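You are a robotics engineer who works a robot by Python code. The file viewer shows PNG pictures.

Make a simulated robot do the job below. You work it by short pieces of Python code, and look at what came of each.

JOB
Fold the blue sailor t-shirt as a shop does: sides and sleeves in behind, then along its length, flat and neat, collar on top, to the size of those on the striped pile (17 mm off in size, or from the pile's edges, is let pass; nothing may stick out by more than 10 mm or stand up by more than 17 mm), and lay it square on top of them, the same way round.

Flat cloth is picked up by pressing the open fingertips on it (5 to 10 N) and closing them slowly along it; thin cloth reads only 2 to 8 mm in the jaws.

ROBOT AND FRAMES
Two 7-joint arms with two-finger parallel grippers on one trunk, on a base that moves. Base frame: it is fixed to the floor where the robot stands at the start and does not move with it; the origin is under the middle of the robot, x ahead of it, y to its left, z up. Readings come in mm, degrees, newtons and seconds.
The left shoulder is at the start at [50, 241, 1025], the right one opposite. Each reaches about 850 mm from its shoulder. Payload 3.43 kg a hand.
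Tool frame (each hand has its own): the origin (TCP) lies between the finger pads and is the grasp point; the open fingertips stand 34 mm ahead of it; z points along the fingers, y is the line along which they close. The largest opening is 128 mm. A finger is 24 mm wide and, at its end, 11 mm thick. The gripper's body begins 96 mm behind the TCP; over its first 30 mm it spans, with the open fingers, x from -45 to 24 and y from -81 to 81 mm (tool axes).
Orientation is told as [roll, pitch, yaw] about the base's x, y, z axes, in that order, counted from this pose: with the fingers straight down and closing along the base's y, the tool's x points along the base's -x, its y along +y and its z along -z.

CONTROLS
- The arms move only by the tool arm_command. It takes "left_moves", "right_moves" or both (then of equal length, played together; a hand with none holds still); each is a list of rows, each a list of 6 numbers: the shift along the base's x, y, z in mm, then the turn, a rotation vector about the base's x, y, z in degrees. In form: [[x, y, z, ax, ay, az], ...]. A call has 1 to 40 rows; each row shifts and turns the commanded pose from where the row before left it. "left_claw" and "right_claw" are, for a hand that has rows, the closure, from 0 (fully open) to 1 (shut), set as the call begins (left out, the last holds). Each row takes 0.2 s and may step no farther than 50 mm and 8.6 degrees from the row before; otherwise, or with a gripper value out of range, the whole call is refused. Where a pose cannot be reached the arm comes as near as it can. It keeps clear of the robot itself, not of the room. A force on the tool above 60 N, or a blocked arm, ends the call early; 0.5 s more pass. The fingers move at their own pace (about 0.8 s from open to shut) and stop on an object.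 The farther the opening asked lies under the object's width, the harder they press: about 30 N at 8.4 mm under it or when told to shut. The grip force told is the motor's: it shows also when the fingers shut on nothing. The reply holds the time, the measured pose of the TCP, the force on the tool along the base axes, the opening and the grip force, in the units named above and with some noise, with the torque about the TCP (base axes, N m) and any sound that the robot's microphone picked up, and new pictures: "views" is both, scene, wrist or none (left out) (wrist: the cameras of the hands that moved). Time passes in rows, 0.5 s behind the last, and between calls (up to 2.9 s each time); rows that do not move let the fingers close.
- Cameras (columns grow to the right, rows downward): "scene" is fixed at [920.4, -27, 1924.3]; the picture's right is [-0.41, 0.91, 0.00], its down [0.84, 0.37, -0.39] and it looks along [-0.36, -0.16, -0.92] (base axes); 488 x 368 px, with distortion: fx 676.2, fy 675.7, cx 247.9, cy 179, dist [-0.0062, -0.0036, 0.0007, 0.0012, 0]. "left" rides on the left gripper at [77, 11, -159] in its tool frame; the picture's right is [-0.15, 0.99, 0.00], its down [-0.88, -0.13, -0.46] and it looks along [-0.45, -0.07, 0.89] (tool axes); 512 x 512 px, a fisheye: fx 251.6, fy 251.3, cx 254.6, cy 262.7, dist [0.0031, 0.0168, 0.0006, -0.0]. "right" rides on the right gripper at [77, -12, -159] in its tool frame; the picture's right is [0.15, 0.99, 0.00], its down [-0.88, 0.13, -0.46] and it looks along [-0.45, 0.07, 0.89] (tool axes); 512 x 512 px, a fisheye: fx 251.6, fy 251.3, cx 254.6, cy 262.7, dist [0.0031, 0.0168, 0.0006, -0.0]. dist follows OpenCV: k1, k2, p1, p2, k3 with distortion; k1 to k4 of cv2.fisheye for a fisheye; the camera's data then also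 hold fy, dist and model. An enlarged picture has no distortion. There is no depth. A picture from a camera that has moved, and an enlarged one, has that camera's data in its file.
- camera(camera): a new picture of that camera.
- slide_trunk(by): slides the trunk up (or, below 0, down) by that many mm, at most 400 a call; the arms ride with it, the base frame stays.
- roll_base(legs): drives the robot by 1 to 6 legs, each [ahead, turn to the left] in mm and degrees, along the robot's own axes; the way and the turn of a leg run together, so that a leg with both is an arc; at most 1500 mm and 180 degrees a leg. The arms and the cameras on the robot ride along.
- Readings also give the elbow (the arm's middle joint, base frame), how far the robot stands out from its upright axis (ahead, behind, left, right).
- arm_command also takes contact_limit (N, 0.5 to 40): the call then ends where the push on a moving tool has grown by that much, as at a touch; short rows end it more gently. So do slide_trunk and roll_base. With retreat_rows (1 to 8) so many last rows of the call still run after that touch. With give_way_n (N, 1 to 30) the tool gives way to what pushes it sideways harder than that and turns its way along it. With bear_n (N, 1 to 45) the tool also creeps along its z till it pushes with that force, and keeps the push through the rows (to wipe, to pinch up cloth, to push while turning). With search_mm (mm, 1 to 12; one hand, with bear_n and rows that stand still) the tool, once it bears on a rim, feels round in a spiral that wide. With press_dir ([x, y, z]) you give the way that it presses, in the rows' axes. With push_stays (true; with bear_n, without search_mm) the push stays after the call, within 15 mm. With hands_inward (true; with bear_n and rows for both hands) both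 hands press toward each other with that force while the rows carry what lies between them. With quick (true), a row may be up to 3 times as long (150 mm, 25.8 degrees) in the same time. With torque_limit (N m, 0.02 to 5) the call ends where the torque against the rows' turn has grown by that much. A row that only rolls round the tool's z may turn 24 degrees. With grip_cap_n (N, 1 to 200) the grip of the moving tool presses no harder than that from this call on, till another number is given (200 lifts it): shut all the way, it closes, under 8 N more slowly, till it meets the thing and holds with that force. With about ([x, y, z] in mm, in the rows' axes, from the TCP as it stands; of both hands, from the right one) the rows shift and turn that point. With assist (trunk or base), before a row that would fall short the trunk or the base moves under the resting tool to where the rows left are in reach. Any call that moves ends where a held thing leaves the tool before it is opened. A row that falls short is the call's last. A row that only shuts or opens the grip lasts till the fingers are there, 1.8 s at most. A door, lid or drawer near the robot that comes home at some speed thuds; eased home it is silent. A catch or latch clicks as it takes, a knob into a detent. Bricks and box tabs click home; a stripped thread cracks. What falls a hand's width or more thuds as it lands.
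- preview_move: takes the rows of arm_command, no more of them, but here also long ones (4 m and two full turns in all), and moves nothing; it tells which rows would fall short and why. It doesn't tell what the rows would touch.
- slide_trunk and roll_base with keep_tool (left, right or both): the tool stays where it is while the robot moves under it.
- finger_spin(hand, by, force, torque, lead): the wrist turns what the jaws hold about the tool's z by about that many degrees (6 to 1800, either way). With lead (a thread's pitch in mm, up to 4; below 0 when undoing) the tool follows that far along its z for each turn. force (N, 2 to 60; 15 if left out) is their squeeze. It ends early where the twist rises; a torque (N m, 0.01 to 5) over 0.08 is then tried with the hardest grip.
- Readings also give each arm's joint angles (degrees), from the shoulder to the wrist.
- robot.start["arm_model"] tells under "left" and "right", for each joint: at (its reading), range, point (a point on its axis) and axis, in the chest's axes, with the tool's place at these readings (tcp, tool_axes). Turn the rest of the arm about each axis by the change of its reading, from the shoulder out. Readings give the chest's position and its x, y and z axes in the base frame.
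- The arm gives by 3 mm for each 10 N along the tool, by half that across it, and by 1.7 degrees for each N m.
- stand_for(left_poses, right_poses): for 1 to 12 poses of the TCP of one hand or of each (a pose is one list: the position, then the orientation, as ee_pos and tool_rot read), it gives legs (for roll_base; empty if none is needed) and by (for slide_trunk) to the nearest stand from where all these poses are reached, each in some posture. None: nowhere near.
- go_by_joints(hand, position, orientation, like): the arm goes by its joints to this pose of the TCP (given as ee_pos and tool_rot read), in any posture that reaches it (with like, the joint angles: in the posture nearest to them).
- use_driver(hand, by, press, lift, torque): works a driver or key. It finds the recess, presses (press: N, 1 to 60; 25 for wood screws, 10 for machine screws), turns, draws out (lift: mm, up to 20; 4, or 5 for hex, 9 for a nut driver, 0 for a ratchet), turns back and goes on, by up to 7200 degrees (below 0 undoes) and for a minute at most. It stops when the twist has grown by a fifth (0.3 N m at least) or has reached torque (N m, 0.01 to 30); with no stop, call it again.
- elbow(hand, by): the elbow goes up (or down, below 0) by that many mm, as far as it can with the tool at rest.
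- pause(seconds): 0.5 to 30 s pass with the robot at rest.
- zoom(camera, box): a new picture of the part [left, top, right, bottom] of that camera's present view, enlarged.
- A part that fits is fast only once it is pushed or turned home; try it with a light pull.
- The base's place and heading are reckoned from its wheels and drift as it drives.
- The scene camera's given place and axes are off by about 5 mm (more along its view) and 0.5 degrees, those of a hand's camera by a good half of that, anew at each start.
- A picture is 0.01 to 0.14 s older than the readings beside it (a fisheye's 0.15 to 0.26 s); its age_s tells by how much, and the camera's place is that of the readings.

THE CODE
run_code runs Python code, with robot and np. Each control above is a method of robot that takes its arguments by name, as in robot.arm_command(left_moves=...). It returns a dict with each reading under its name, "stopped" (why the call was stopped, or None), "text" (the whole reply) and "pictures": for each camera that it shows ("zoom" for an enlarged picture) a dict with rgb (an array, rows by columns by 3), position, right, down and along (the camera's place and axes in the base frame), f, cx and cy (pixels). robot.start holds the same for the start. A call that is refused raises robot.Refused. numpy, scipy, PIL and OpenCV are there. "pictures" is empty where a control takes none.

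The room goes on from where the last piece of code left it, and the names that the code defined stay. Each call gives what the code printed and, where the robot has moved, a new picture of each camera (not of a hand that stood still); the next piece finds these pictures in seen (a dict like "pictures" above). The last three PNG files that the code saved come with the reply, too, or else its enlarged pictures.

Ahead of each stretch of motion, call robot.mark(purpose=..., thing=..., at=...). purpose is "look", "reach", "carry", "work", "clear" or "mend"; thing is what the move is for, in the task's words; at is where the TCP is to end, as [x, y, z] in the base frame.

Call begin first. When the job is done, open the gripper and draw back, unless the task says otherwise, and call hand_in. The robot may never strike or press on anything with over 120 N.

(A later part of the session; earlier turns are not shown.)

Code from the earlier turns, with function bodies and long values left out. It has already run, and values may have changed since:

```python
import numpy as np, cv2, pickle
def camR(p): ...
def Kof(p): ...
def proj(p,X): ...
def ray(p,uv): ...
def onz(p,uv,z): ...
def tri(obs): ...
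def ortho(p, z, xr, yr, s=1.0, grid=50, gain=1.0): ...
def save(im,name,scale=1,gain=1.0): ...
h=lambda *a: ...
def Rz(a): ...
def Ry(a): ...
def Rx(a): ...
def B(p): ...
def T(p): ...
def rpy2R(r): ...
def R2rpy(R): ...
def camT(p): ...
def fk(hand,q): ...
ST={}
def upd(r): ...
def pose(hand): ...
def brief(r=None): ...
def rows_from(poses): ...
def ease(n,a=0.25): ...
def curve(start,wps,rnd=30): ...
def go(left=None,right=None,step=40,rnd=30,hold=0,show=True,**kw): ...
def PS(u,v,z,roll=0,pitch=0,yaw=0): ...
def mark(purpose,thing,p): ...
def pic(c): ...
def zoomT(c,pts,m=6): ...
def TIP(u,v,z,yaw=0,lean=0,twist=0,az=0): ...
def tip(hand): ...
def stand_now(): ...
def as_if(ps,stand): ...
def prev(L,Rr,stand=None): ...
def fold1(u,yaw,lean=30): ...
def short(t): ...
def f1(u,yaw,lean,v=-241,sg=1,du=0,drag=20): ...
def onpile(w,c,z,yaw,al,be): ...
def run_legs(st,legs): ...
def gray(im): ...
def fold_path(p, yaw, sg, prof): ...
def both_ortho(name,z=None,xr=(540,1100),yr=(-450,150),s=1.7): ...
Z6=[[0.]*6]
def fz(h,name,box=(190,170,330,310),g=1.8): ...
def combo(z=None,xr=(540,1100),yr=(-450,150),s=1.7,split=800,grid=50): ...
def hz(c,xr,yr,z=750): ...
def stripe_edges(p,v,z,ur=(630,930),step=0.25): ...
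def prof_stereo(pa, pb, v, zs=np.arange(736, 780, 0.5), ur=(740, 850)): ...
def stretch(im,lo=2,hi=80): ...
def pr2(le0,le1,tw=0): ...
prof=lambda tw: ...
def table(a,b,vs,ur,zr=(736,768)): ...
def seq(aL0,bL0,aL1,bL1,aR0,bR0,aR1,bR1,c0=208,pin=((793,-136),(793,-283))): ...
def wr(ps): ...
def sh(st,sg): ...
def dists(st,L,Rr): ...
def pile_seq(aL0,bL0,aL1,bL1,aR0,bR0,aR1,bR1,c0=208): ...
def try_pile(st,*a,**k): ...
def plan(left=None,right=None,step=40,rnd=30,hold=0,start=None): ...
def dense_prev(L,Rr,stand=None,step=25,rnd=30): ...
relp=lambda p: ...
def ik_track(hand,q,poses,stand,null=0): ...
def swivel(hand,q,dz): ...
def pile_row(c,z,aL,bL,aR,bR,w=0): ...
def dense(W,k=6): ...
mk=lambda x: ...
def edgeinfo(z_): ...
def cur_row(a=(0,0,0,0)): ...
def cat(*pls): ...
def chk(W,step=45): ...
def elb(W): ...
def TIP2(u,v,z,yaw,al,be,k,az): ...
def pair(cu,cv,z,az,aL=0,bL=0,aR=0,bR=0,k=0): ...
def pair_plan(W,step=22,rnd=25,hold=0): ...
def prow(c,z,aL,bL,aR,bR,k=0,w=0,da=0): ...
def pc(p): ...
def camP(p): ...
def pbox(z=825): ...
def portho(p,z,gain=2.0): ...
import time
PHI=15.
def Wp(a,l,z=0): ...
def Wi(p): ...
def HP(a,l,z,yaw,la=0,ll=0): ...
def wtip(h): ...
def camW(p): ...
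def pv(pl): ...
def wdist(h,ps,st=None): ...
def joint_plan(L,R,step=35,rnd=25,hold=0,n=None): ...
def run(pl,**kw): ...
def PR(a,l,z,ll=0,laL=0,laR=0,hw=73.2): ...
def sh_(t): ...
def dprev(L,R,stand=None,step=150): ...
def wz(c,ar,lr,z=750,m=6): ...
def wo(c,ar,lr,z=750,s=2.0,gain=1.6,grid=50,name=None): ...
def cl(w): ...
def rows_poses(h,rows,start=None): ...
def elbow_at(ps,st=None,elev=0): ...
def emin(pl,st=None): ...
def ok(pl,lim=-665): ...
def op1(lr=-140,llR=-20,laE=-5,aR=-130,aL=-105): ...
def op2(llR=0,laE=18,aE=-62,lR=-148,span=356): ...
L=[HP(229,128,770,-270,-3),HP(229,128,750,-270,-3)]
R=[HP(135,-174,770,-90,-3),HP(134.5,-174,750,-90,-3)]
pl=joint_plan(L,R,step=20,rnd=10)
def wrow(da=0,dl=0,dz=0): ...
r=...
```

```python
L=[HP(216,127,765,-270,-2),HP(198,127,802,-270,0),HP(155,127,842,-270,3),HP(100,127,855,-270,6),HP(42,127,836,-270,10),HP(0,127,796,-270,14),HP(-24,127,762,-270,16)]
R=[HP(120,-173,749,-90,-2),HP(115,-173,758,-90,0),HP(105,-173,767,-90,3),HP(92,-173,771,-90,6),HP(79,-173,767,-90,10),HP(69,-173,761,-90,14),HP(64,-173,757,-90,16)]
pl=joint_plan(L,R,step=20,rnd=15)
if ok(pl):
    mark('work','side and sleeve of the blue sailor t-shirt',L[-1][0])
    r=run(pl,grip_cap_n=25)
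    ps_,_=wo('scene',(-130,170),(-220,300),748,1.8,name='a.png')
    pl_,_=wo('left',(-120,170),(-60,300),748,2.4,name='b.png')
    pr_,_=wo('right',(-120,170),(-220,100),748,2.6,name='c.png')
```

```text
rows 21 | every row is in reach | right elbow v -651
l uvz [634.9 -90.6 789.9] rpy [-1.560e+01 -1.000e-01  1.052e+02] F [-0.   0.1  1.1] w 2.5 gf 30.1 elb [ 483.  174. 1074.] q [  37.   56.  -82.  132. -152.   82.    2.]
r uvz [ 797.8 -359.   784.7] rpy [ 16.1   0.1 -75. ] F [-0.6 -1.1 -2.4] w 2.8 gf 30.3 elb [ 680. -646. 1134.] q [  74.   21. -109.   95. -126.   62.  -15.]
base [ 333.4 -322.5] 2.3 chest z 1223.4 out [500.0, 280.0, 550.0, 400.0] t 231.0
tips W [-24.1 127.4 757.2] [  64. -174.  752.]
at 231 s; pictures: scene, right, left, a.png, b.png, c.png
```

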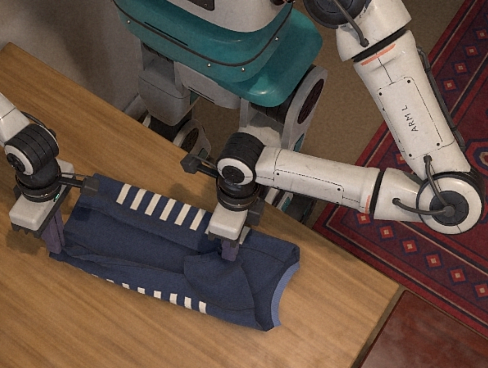

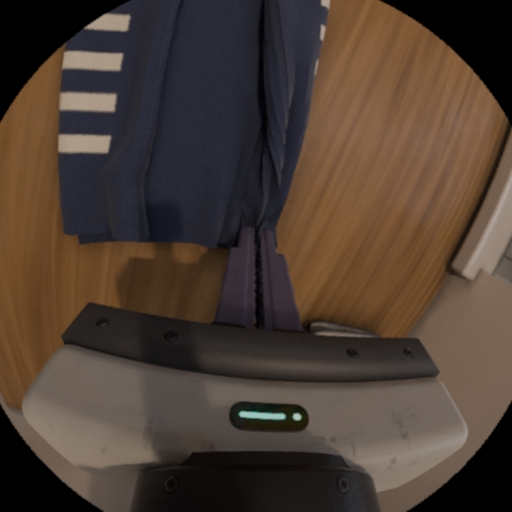

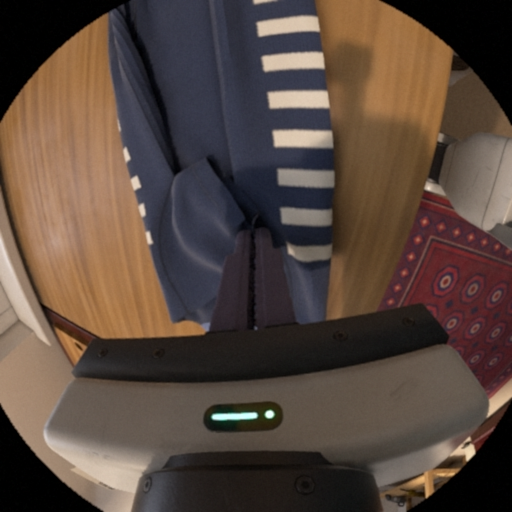

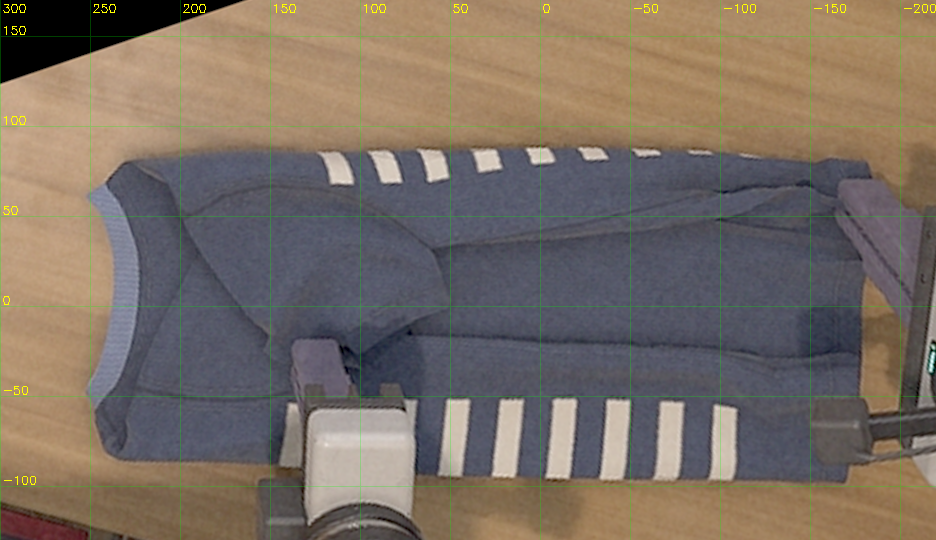

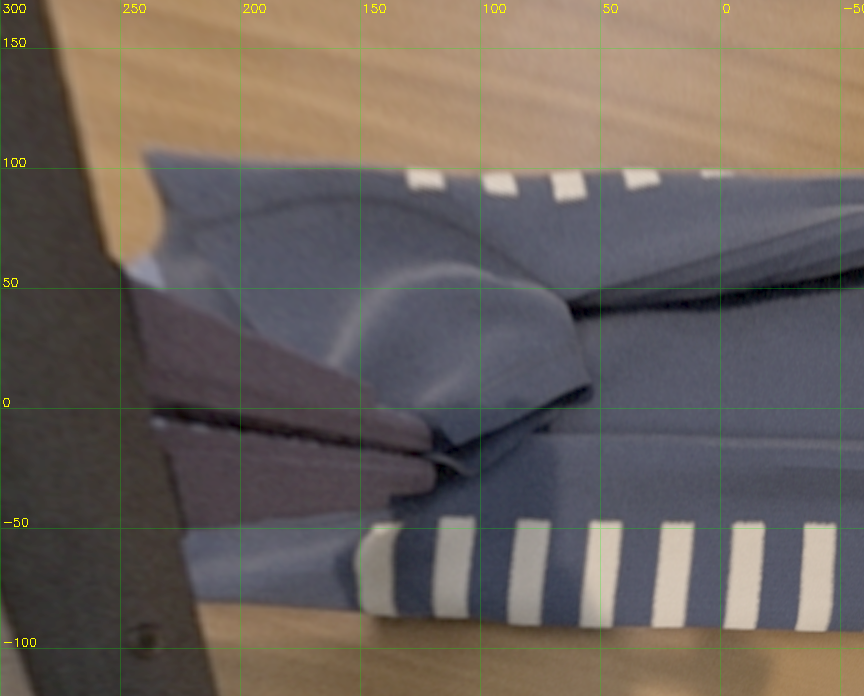

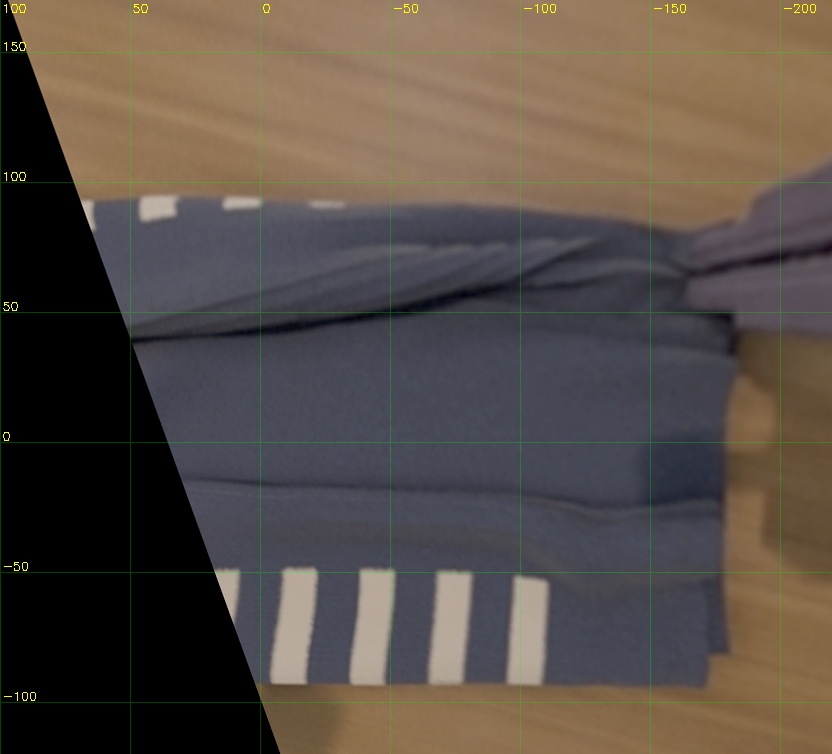

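```python
zr=robot.zoom(camera='right',box=[190,100,340,260])['pictures']['zoom']; save(zr['rgb'],'a.png',scale=1.7,gain=2.6)
zl=robot.zoom(camera='left',box=[110,90,290,340])['pictures']['zoom']; save(zl['rgb'],'b.png',scale=1.7,gain=2.0)
zs=wz('scene',(-100,110),(-190,260),750); save(zs['rgb'],'c.png',scale=2.2,gain=1.8)
```

```text
at 231 s; pictures: a.png, b.png, c.png
```

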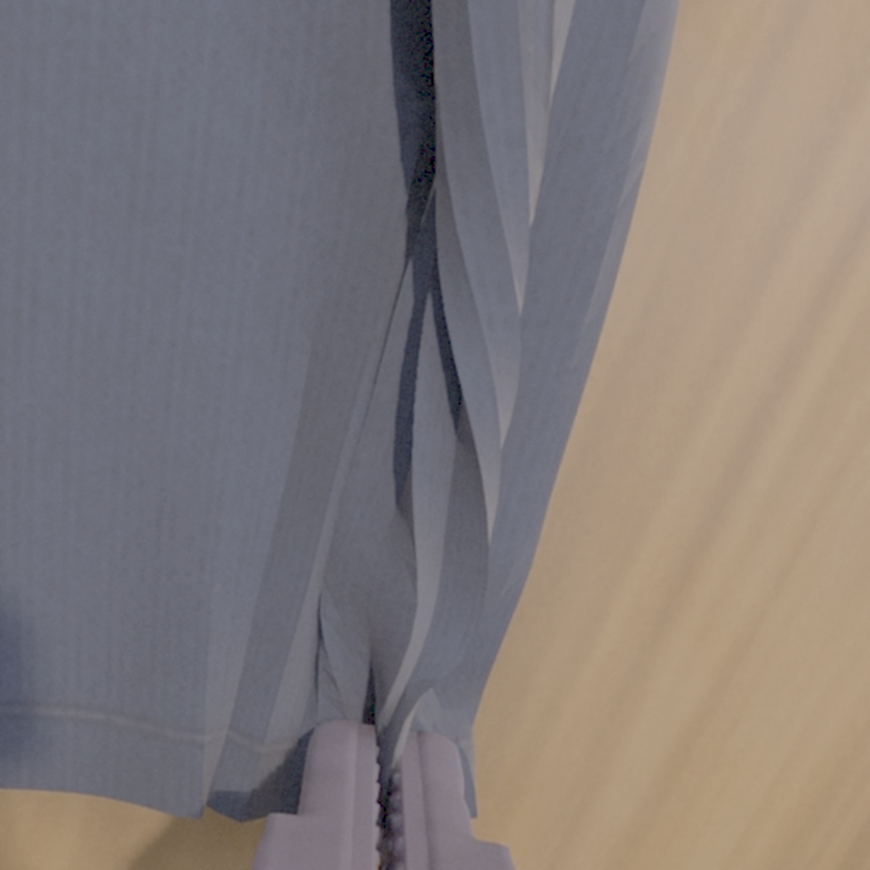

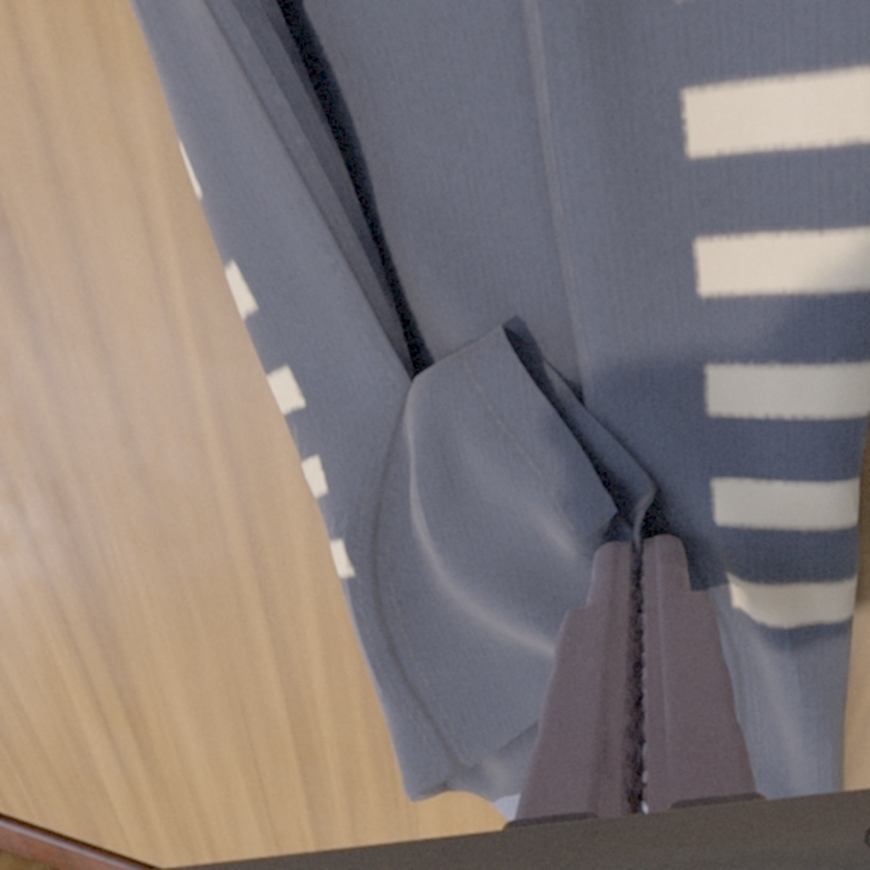

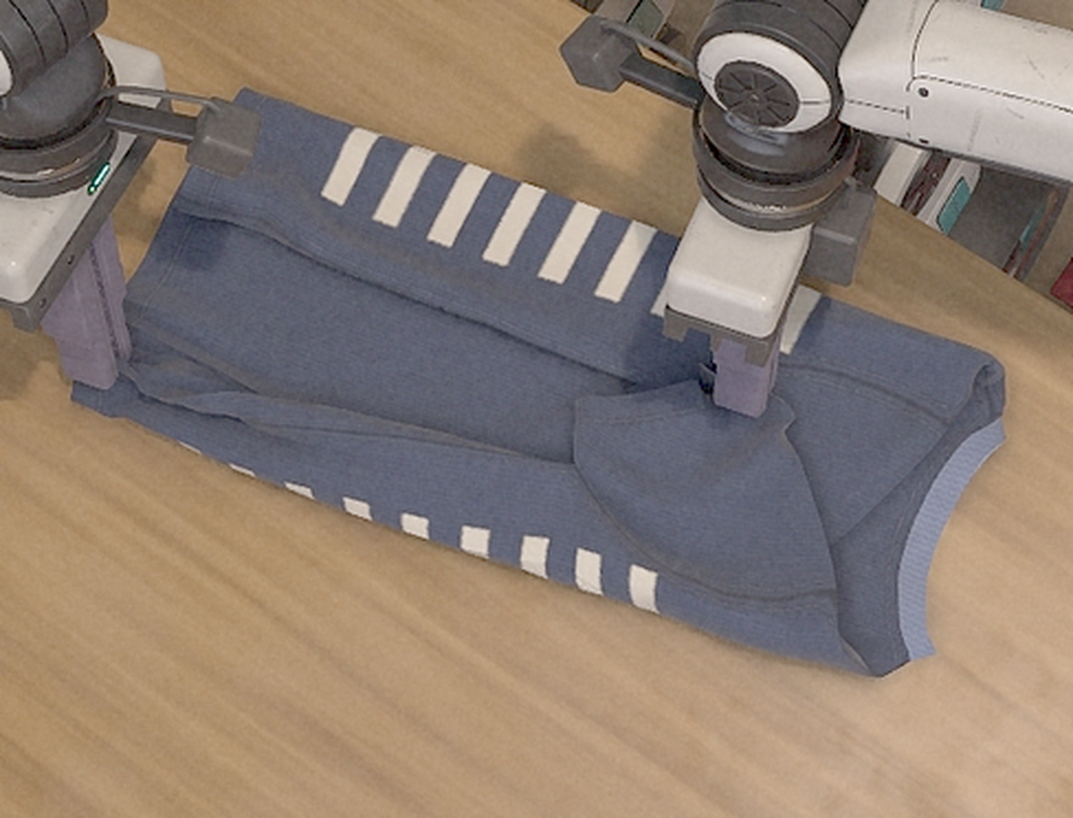

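```python
L=[HP(-10,127,795,-270,14),HP(30,127,845,-270,10),HP(85,127,876,-270,5),HP(135,127,878,-270,0)]
R=[HP(68,-174,763,-90,13),HP(80,-174,775,-90,9),HP(98,-174,781,-90,2),HP(116,-174,777,-90,-6)]
pl=joint_plan(L,R,step=20,rnd=15)
if ok(pl):
    mark('mend','side and sleeve of the blue sailor t-shirt',L[-1][0])
    r=run(pl)
    zs=wz('scene',(-100,140),(-190,260),750); save(zs['rgb'],'c.png',scale=2.2,gain=1.8)
    pl_,_=wo('left',(-120,170),(-60,300),744,2.4,name='b.png')
    pr_,_=wo('right',(-120,170),(-220,100),744,2.6,name='a.png',gain=2.2)
```

```text
rows 14 | every row is in reach | right elbow v -651
l uvz [796.5 -47.2 912.6] rpy [ -0.5   0.2 104.6] F [-0.9  0.4  0.3] w 2.5 gf 29.7 elb [ 567.  149. 1126.] q [  62.   48.  -66.  100. -108.   95.  -31.]
r uvz [ 859.5 -341.7  811. ] rpy [ -5.6  -0.2 -74.8] F [-0.3 -0.2 -2.2] w 2.8 gf 29.8 elb [ 694. -551. 1140.] q [  75.    4. -100.   53.  -92.   77.  -53.]
base [ 333.4 -322.6] 2.3 chest z 1223.4 out [600.0, 280.0, 530.0, 310.0] t 234.4
tips W [134.3 127.4 878.6] [ 115.3 -173.5  777.2]
at 235 s; pictures: scene, right, left, c.png, b.png, a.png
```

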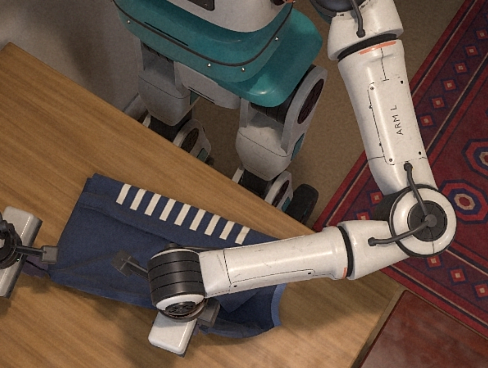

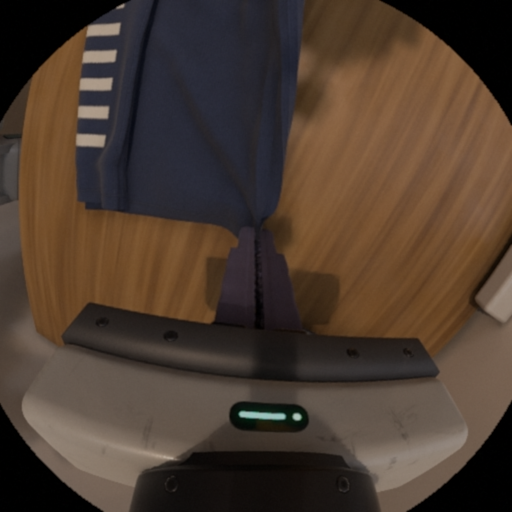

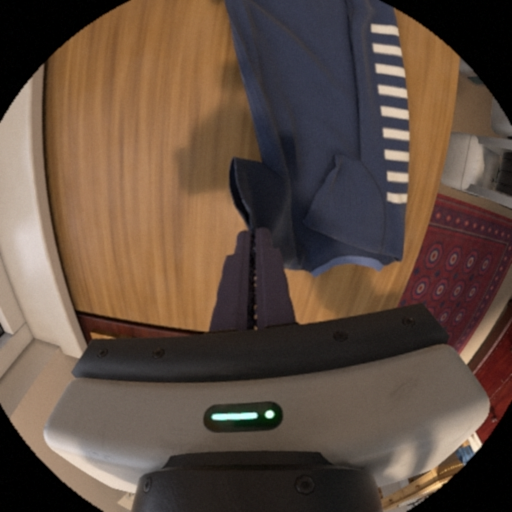

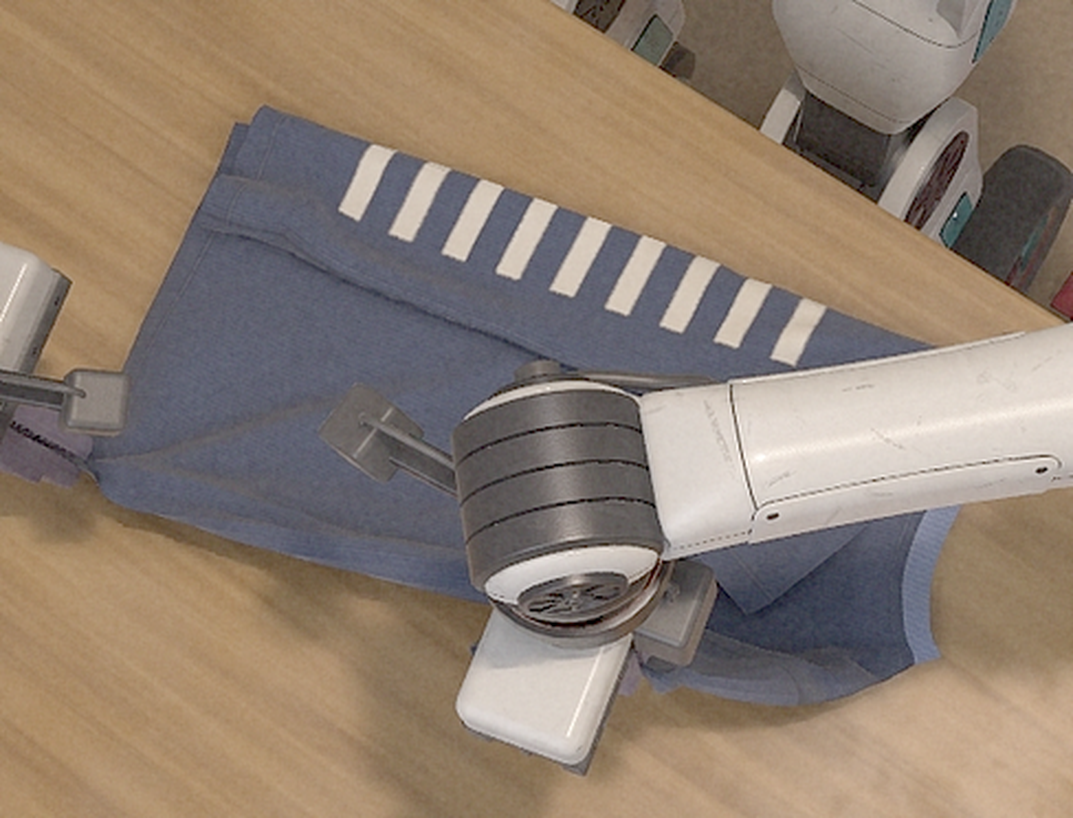

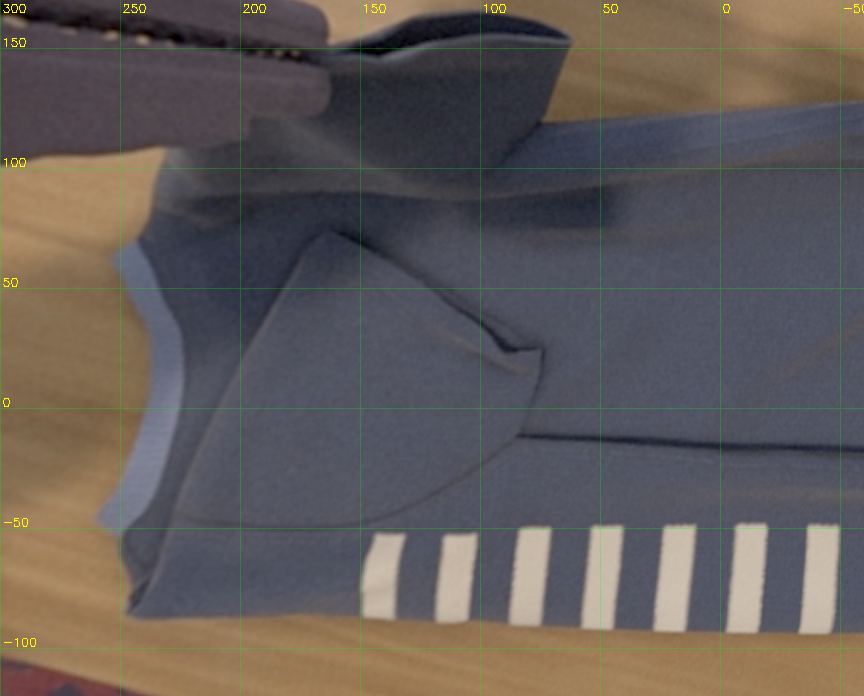

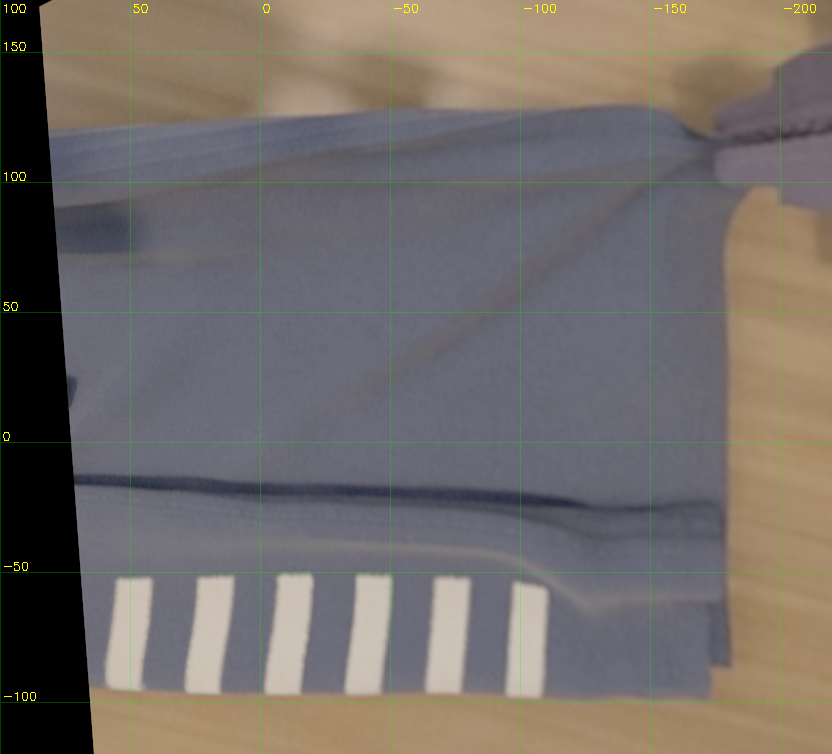

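```python
L=[HP(100,128,878,-270,4),HP(55,129,864,-270,8),HP(12,130,830,-270,12),HP(-14,130,792,-270,15)]
R=[HP(102,-175,784,-90,2,-2),HP(87,-176,784,-90,10,-4),HP(73,-177,779,-90,18,-6),HP(62,-177,771,-90,25,-8)]
pl=joint_plan(L,R,step=20,rnd=15)
if ok(pl):
    mark('work','side and sleeve of the blue sailor t-shirt',L[-1][0])
    r=run(pl)
    pr_,_=wo('right',(-120,170),(-220,100),748,2.6,name='a.png',gain=2.2)
    upd(robot.arm_command(right_moves=Z6,right_claw=cl(30)))
    zs=wz('scene',(-100,140),(-190,260),750); save(zs['rgb'],'c.png',scale=2.2,gain=1.8)
    pr_,_=wo('right',(-120,170),(-220,100),748,2.6,name='b.png',gain=2.2)
```

```text
rows 12 | every row is in reach | right elbow v -639
l uvz [644.7 -85.9 824.2] rpy [-14.4  -0.3 105.2] F [0.5 0.5 0.2] w 2.5 gf 29.9 elb [ 491.  179. 1090.] q [  41.   58.  -80.  135. -144.   85.    0.]
r uvz [ 791.2 -359.3  801.8] rpy [ 24.7  -7.7 -75.3] F [ 1.2 -1.7 -1.2] w 2.8 gf 30.1 elb [ 690. -626. 1149.] q [  78.   17. -116.  102. -137.   70.   -1.]
base [ 333.4 -322.5] 2.3 chest z 1223.1 out [480.0, 280.0, 560.0, 380.0] t 237.3
tips W [-14.2 129.5 791.3] [  62.3 -176.9  771.2]
at 239 s; pictures: scene, right, left, a.png, c.png, b.png
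```

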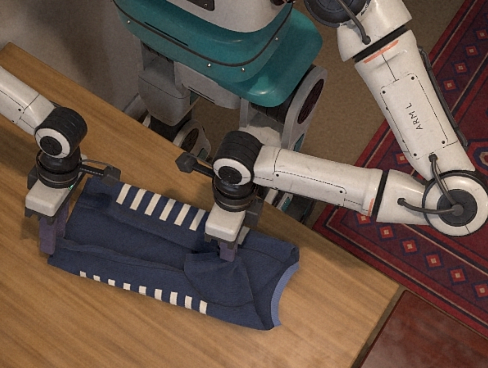

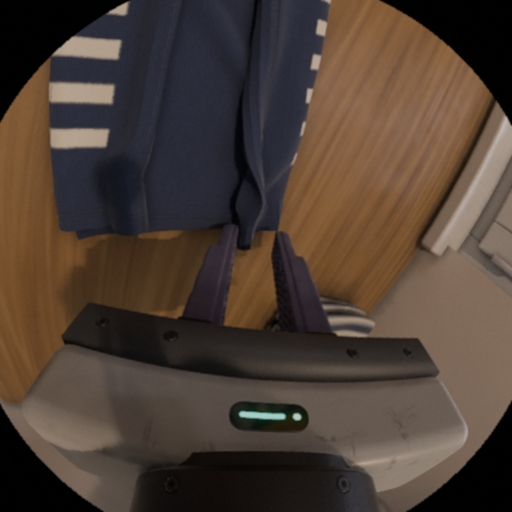

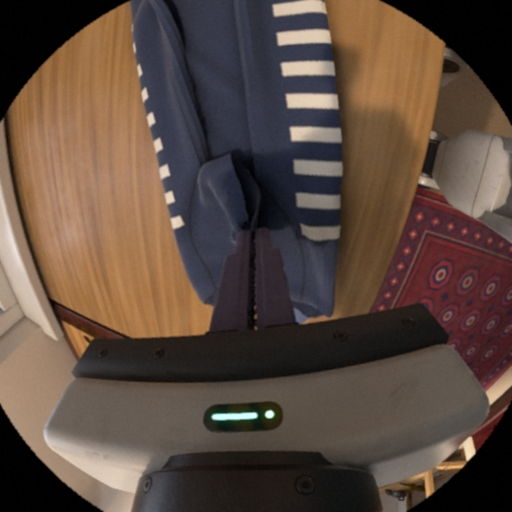

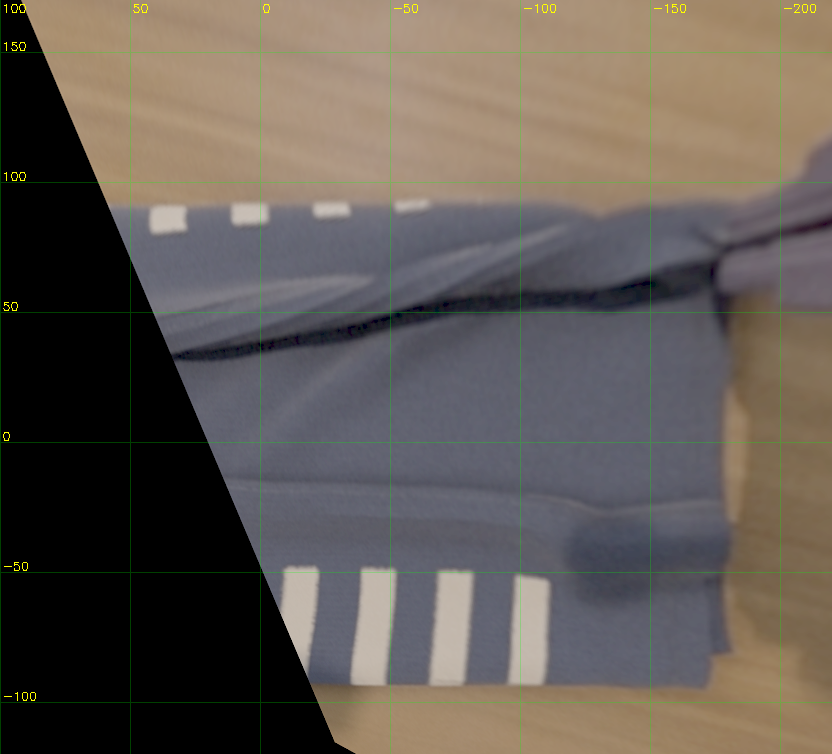

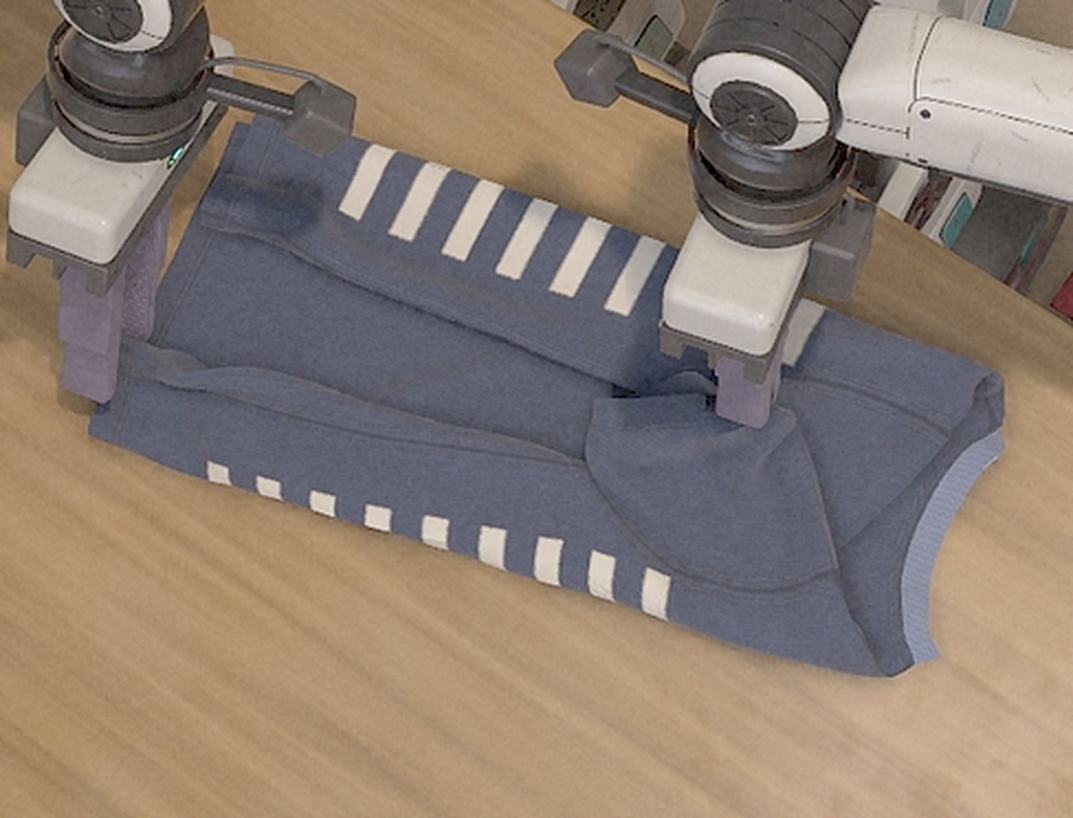

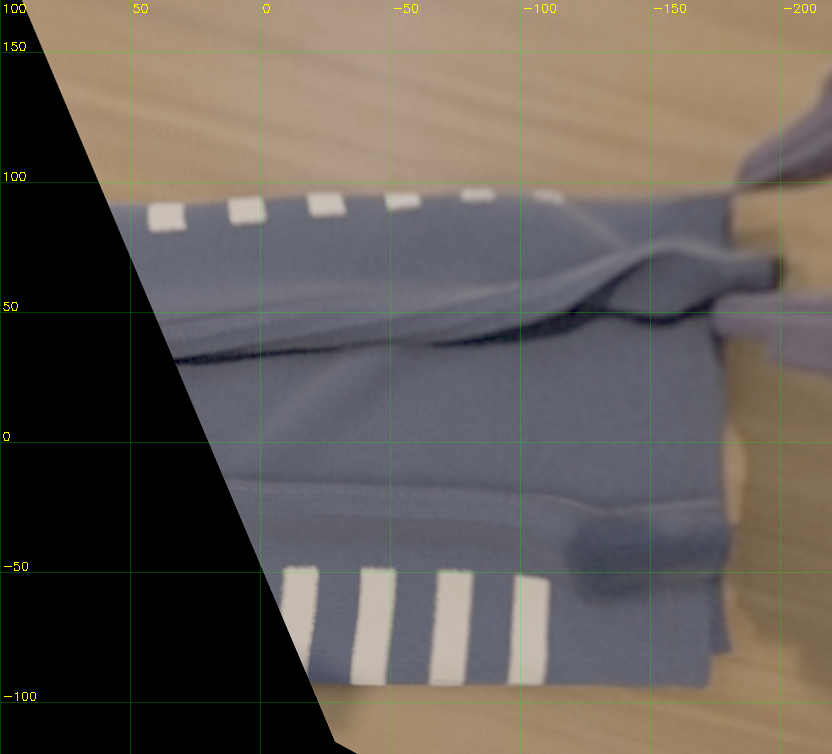

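```python
L=[HP(-20,129,772,-270,16),HP(-22,128,762,-270,16)]
R=[HP(48,-177,768,-90,23,-8),HP(36,-177,768,-90,20,-8)]
pl=joint_plan(L,R,step=14,rnd=8)
if ok(pl):
    r=run(pl)
    mark('clear','blue sailor t-shirt',HP(-30,120,830,-270,0)[0])
    upd(robot.arm_command(left_moves=Z6,left_claw=cl(24)))
    L=[HP(-38,128,766,-270,14),HP(-50,127,785,-270,8),HP(-30,100,840,-260,0)]
    R=[HP(26,-177,775,-90,16,-8),HP(20,-177,795,-90,10,-6),HP(5,-178,840,-105,0,-4)]
    pl=joint_plan(L,R,step=22,rnd=15)
    if ok(pl):
        r=run(pl)
        ps_,_=wo('scene',(-130,140),(-220,300),750,1.8,name='a.png')
        pl_,_=wo('left',(-120,130),(-60,300),750,2.4,name='b.png')
        pr_,_=wo('right',(-120,130),(-220,100),750,2.6,name='c.png',gain=2.2)
```

```text
rows 4 | every row is in reach | right elbow v -641
l uvz [636.2 -89.6 794.8] rpy [-1.620e+01  1.000e-01  1.052e+02] F [-0.4  1.2  1.2] w 2.5 gf 30.4 elb [ 483.  176. 1077.] q [  37.   57.  -83.  133. -153.   82.    2.]
r uvz [ 767.9 -365.8  799.6] rpy [ 20.1  -8.2 -74.6] F [ 1.8 -1.4 -2.5] w 29.8 gf 0.0 elb [ 690. -628. 1150.] q [  78.   18. -116.  104. -133.   71.   -3.]
base [ 333.4 -322.5] 2.3 chest z 1223.1 out [470.0, 280.0, 550.0, 380.0] t 239.8
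tips W [-22.3 128.  762.2] [  35.7 -177.4  768. ]
rows 8 | every row is in reach | right elbow v -647
l uvz [ 644.8 -116.5  874.2] rpy [  0.   0. 115.] F [-2.   0.6  0.5] w 24.5 gf 0.0 elb [ 528.  160. 1092.] q [  48.   52.  -70.  130. -118.   95.    6.]
r uvz [ 750.1 -373.6  874.2] rpy [  0.7  -3.7 -90.3] F [ 2.2  0.2 -1.1] w 29.8 gf 0.1 elb [ 693. -643. 1188.] q [  84.   21. -104.  100. -100.   79.   -6.]
base [ 333.4 -322.5] 2.3 chest z 1223.7 out [480.0, 280.0, 540.0, 400.0] t 242.4
tips W [-30.4  99.8 840.2] [   4.6 -178.   840.3]
at 242 s; pictures: scene, right, left, a.png, b.png, c.png
```

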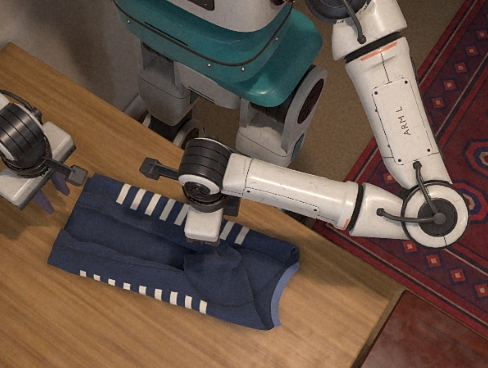

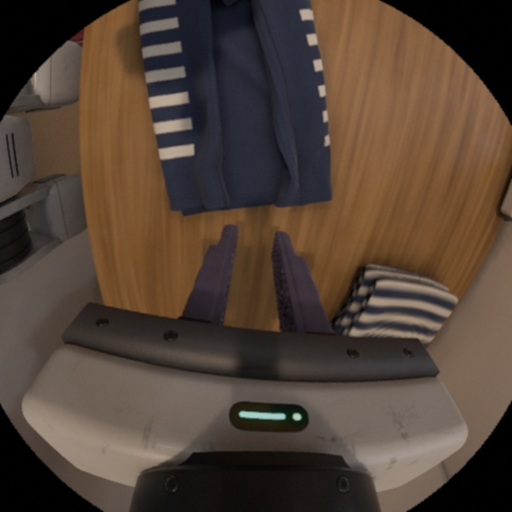

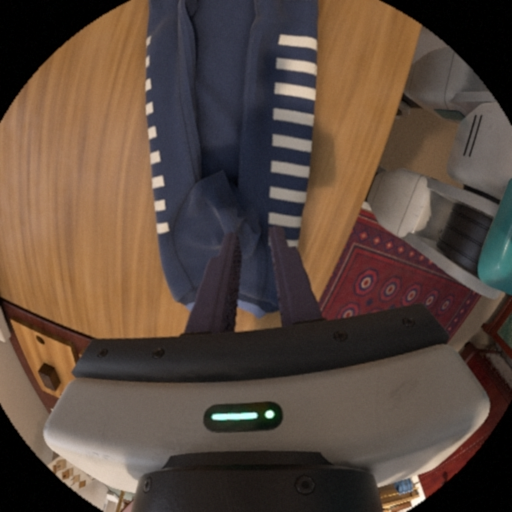

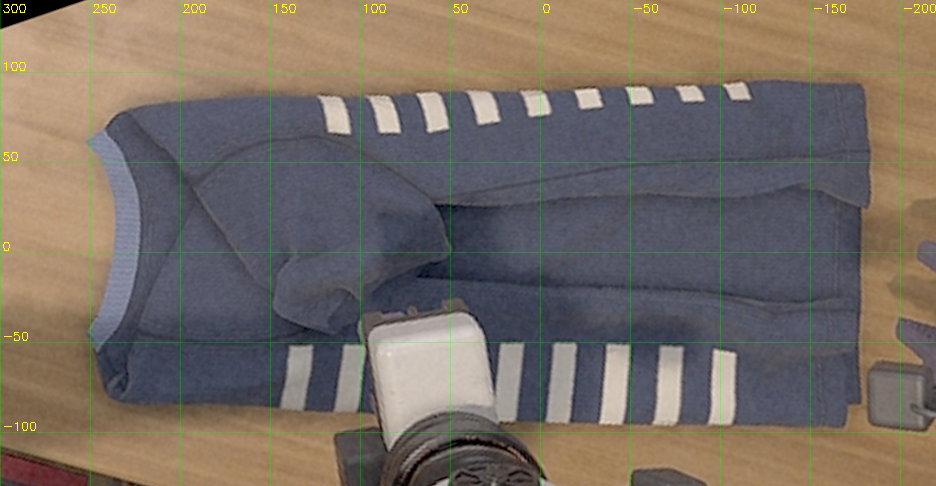

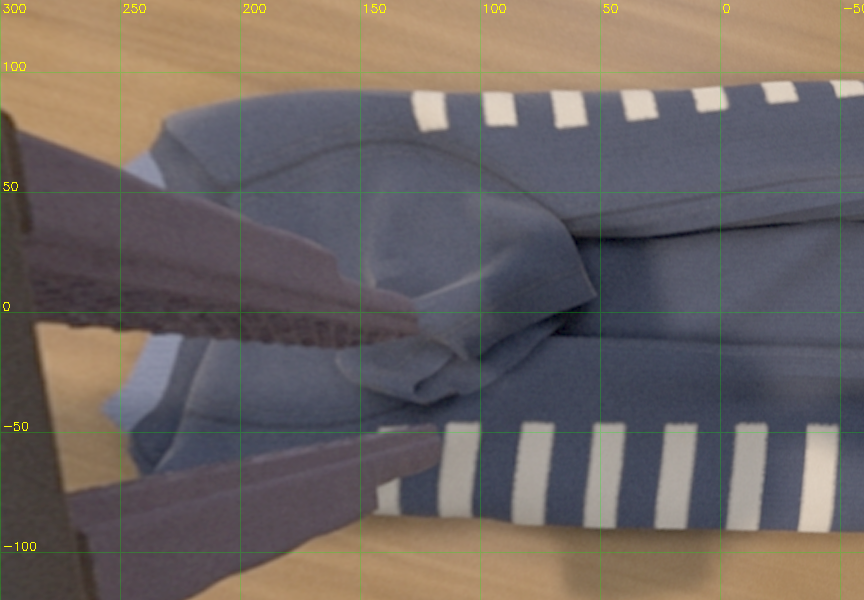

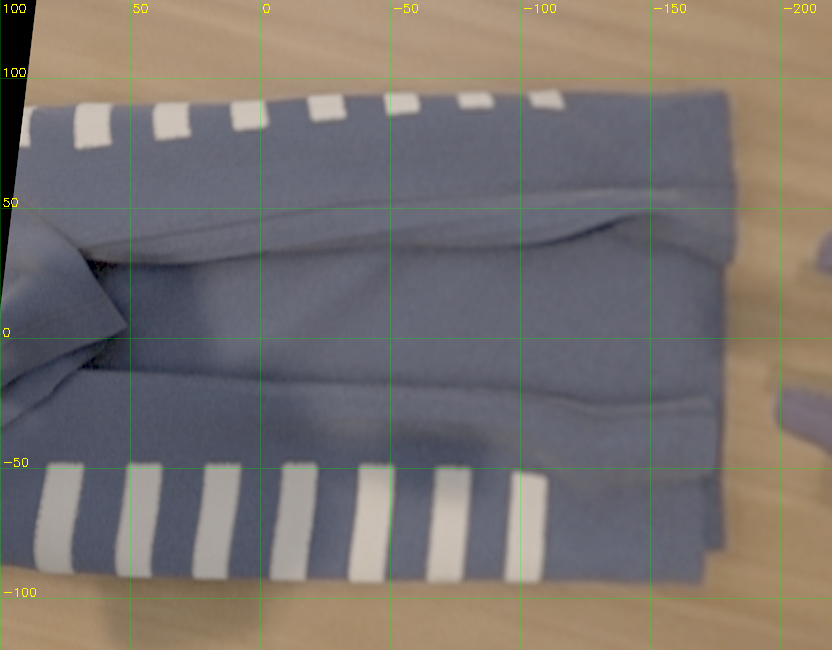

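```python
src='''
from scipy.ndimage import gaussian_filter, uniform_filter
def tiles(c,ar,lr,n=(2,2),z=755,rep=2,frame=None):
    out=[]
    ae=np.linspace(*ar,n[0]+1); le=np.linspace(*lr,n[1]+1)
    for i in range(n[0]):
        for j in range(n[1]):
            try:
                ps=[wz(c,(ae[i]-12,ae[i+1]+12),(le[j]-12,le[j+1]+12),z,3) for k in range(rep)]
            except Exception as e: continue
            p=dict(ps[0]); p['g']=np.mean([q['rgb'].astype(np.float32).mean(2) for q in ps],0); out.append(p)
    return out
def mosaic(ts,z,ar,lr,s):
    xs=ar[1]-np.arange(int((ar[1]-ar[0])*s))/s; ys=lr[1]-np.arange(int((lr[1]-lr[0])*s))/s
    XX,YY=np.meshgrid(xs,ys,indexing='ij'); P=np.stack([XX,YY,np.full_like(XX,z)],-1)
    acc=np.zeros(XX.shape,np.float32); best=np.full(XX.shape,-1e9,np.float32)
    for p in ts:
        uv=proj(p,P).astype(np.float32); H,W=p['g'].shape
        m=np.minimum(np.minimum(uv[...,0],W-1-uv[...,0]),np.minimum(uv[...,1],H-1-uv[...,1]))
        im=cv2.remap(p['hp'],uv[...,0],uv[...,1],cv2.INTER_LINEAR); k=(m>best)&(m>0); acc[k]=im[k]; best[k]=m[k]
    return acc
def prep(ts,z=755,lo=0.45,hi=2.5):
    for p in ts:
        o=np.array(p['position']); d=(o[2]-z)/abs(p['along'][2]); px=p['f']/d
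        g=np.log(p['g']+8); h=gaussian_filter(g,lo*px)-gaussian_filter(g,hi*px)
        p['hp']=(h/np.sqrt(gaussian_filter(h*h,hi*px*1.5)+1e-5)).astype(np.float32)
def sweep(A,Bs,ar,lr,zs,s=1.5,win=5,off=(0,0)):
    C=[]
    for z in zs:
        a=mosaic(A,z,ar,lr,s); b=mosaic(Bs,z,(ar[0]+off[0],ar[1]+off[0]),(lr[0]+off[1],lr[1]+off[1]),s)
        g=lambda x: gaussian_filter(x,win*s)
        C.append(g(a*b)/np.sqrt(g(a*a)*g(b*b)+1e-4))
    C=np.array(C); return np.asarray(zs)[C.argmax(0)],C.max(0)
def hshow(Z,Cf,name,z0,z1,ar,lr,s,th=0.25,sc=1.6,step=20):
    im=cv2.applyColorMap(np.clip((Z-z0)/(z1-z0)*255,0,255).astype(np.uint8),cv2.COLORMAP_TURBO)[...,::-1].copy()
    im[Cf<th]=60; im=cv2.resize(im,None,fx=sc,fy=sc,interpolation=cv2.INTER_NEAREST)
    for i in range(int(step*s/2),Z.shape[0],int(step*s)):
        for j in range(int(step*s/2),Z.shape[1],int(step*s)):
            if Cf[i,j]>=th: cv2.putText(im,str(int(round(Z[i,j]-z0))),(int(j*sc)-8,int(i*sc)+4),0,0.42,(255,255,255),1)
    save(im,name)
'''
open('lib10.py','w').write(src); exec(src)
ar=(-110,110); lr=(-200,270)
t0=time.time()
TS=tiles('scene',ar,lr,(2,4)); TL=tiles('left',ar,(-200,270),(2,4)); TR=tiles('right',ar,(-200,120),(2,3))
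for t in(TS,TL,TR): prep(t)
print(time.time()-t0,ST['time'])
save(np.clip(128+50*np.vstack([mosaic(TS,750,ar,lr,1.5),mosaic(TL,750,ar,lr,1.5),mosaic(TR,750,ar,lr,1.5)]),0,255).astype(np.uint8),'a.png')
zs=np.arange(736,785,1.0)
Z,Cf=sweep(TL,TR,ar,lr,zs); hshow(Z,Cf,'b.png',740,780,ar,lr,1.5)
print(time.time()-t0)
```

```text
29.887965440750122 242.4
34.7067129611969
at 242 s; pictures: a.png, b.png
```

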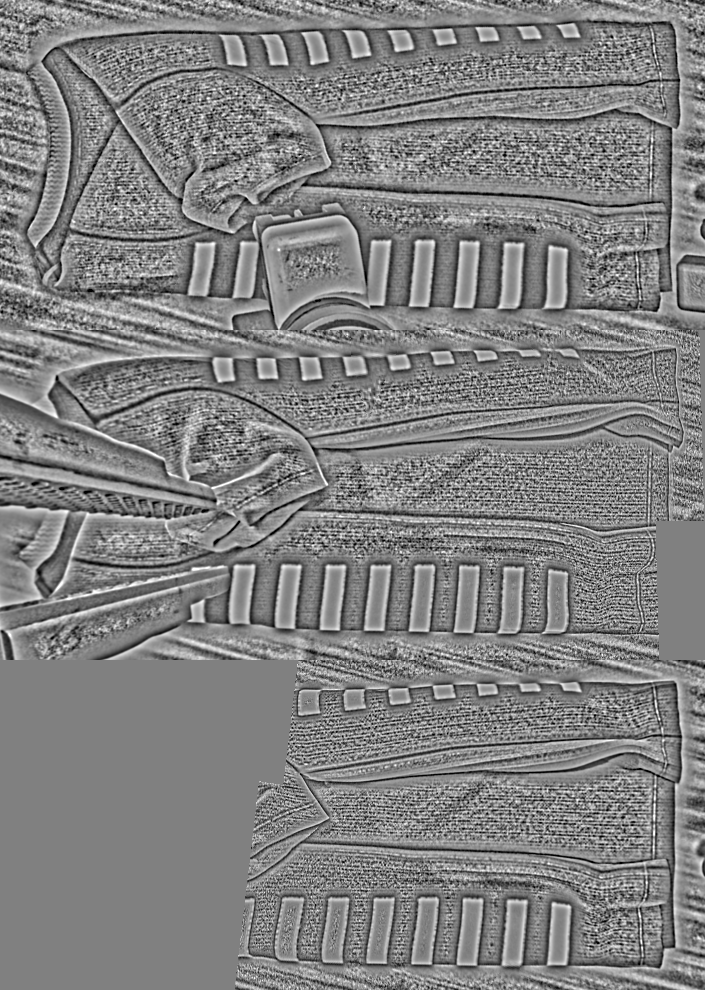

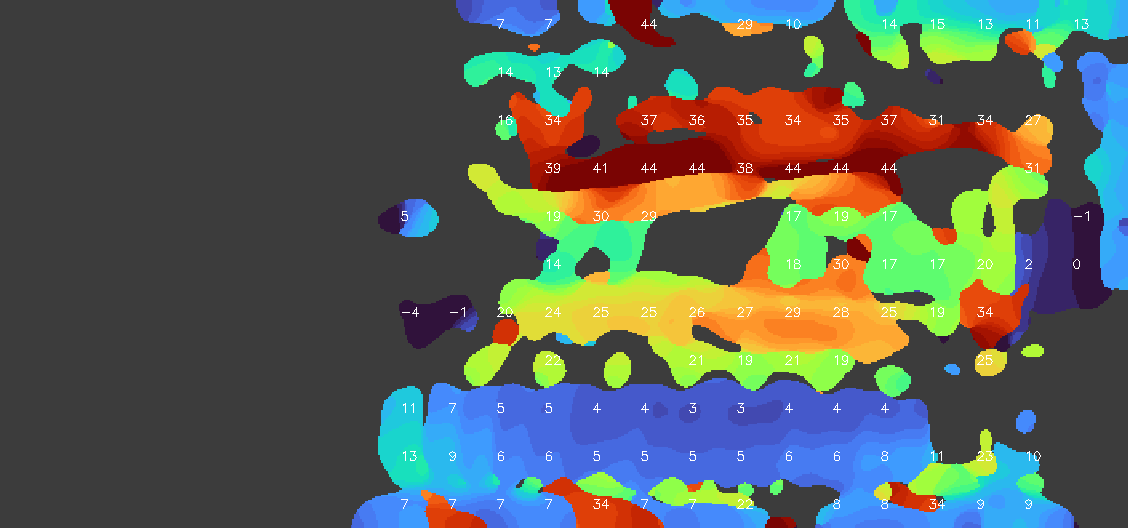

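```python
def reg(A,Bs,ar,lr,z,s=2,m=8):
    a=mosaic(A,z,ar,lr,s); b=mosaic(Bs,z,(ar[0]-m,ar[1]+m),(lr[0]-m,lr[1]+m),s)
    c=cv2.matchTemplate(b,a,cv2.TM_CCOEFF_NORMED); i,j=np.unravel_index(c.argmax(),c.shape)
    return (m-i/s,m-j/s,round(float(c.max()),2))
for nm,A,Bs in(('L-R',TL,TR),('S-L',TS,TL),('S-R',TS,TR)):
    print(nm,[reg(A,Bs,(-8,22),l_,742) for l_ in((-170,-130),(-130,-90),(-90,-50),(-40,0),(0,40))],'wood',reg(A,Bs,(-60,60),(-204,-188),740,m=6),reg(A,Bs,(98,112),(-100,60),740,m=6),reg(A,Bs,(96,112),(120,240),740,m=6))
```

```text
L-R [(np.float64(-3.0), np.float64(-0.5), 0.59), (np.float64(-2.5), np.float64(-1.0), 0.76), (np.float64(-2.5), np.float64(-1.0), 0.77), (np.float64(-3.0), np.float64(0.0), 0.49), (np.float64(-2.5), np.float64(-0.5), 0.62)] wood (np.float64(-3.0), np.float64(-1.5), 0.4) (np.float64(-4.0), np.float64(2.5), 0.39) (np.float64(6.0), np.float64(6.0), 0.0)
S-L [(np.float64(5.5), np.float64(-0.5), 0.4), (np.float64(5.5), np.float64(0.0), 0.52), (np.float64(5.5), np.float64(0.5), 0.52), (np.float64(5.5), np.float64(1.0), 0.28), (np.float64(4.5), np.float64(1.5), 0.45)] wood (np.float64(5.5), np.float64(0.0), 0.41) (np.float64(4.5), np.float64(1.5), 0.59) (np.float64(3.0), np.float64(2.5), 0.74)
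S-R [(np.float64(3.0), np.float64(-1.5), 0.7), (np.float64(2.5), np.float64(-1.0), 0.61), (np.float64(2.5), np.float64(-0.5), 0.62), (np.float64(3.0), np.float64(1.0), 0.32), (np.float64(2.5), np.float64(1.0), 0.47)] wood (np.float64(3.0), np.float64(-1.5), 0.71) (np.float64(2.0), np.float64(-0.5), 0.68) (np.float64(6.0), np.float64(6.0), 0.0)
at 242 s; pictures: none, as the robot has not moved
```

```python
zs=np.arange(734,785,1.0)
Z1,C1=sweep(TL,TR,ar,lr,zs,off=(-2.6,-0.7),win=4); hshow(Z1,C1,'a.png',740,780,ar,lr,1.5,step=15,sc=1.7)
Z2,C2=sweep(TS,TL,ar,lr,zs,off=(4.8,1.2),win=4); hshow(Z2,C2,'b.png',740,780,ar,lr,1.5,step=15,sc=1.7)
Z3,C3=sweep(TS,TR,ar,lr,zs,off=(2.6,-0.5),win=4); hshow(Z3,C3,'c.png',740,780,ar,lr,1.5,step=15,sc=1.7)
```

```text
at 242 s; pictures: a.png, b.png, c.png
```

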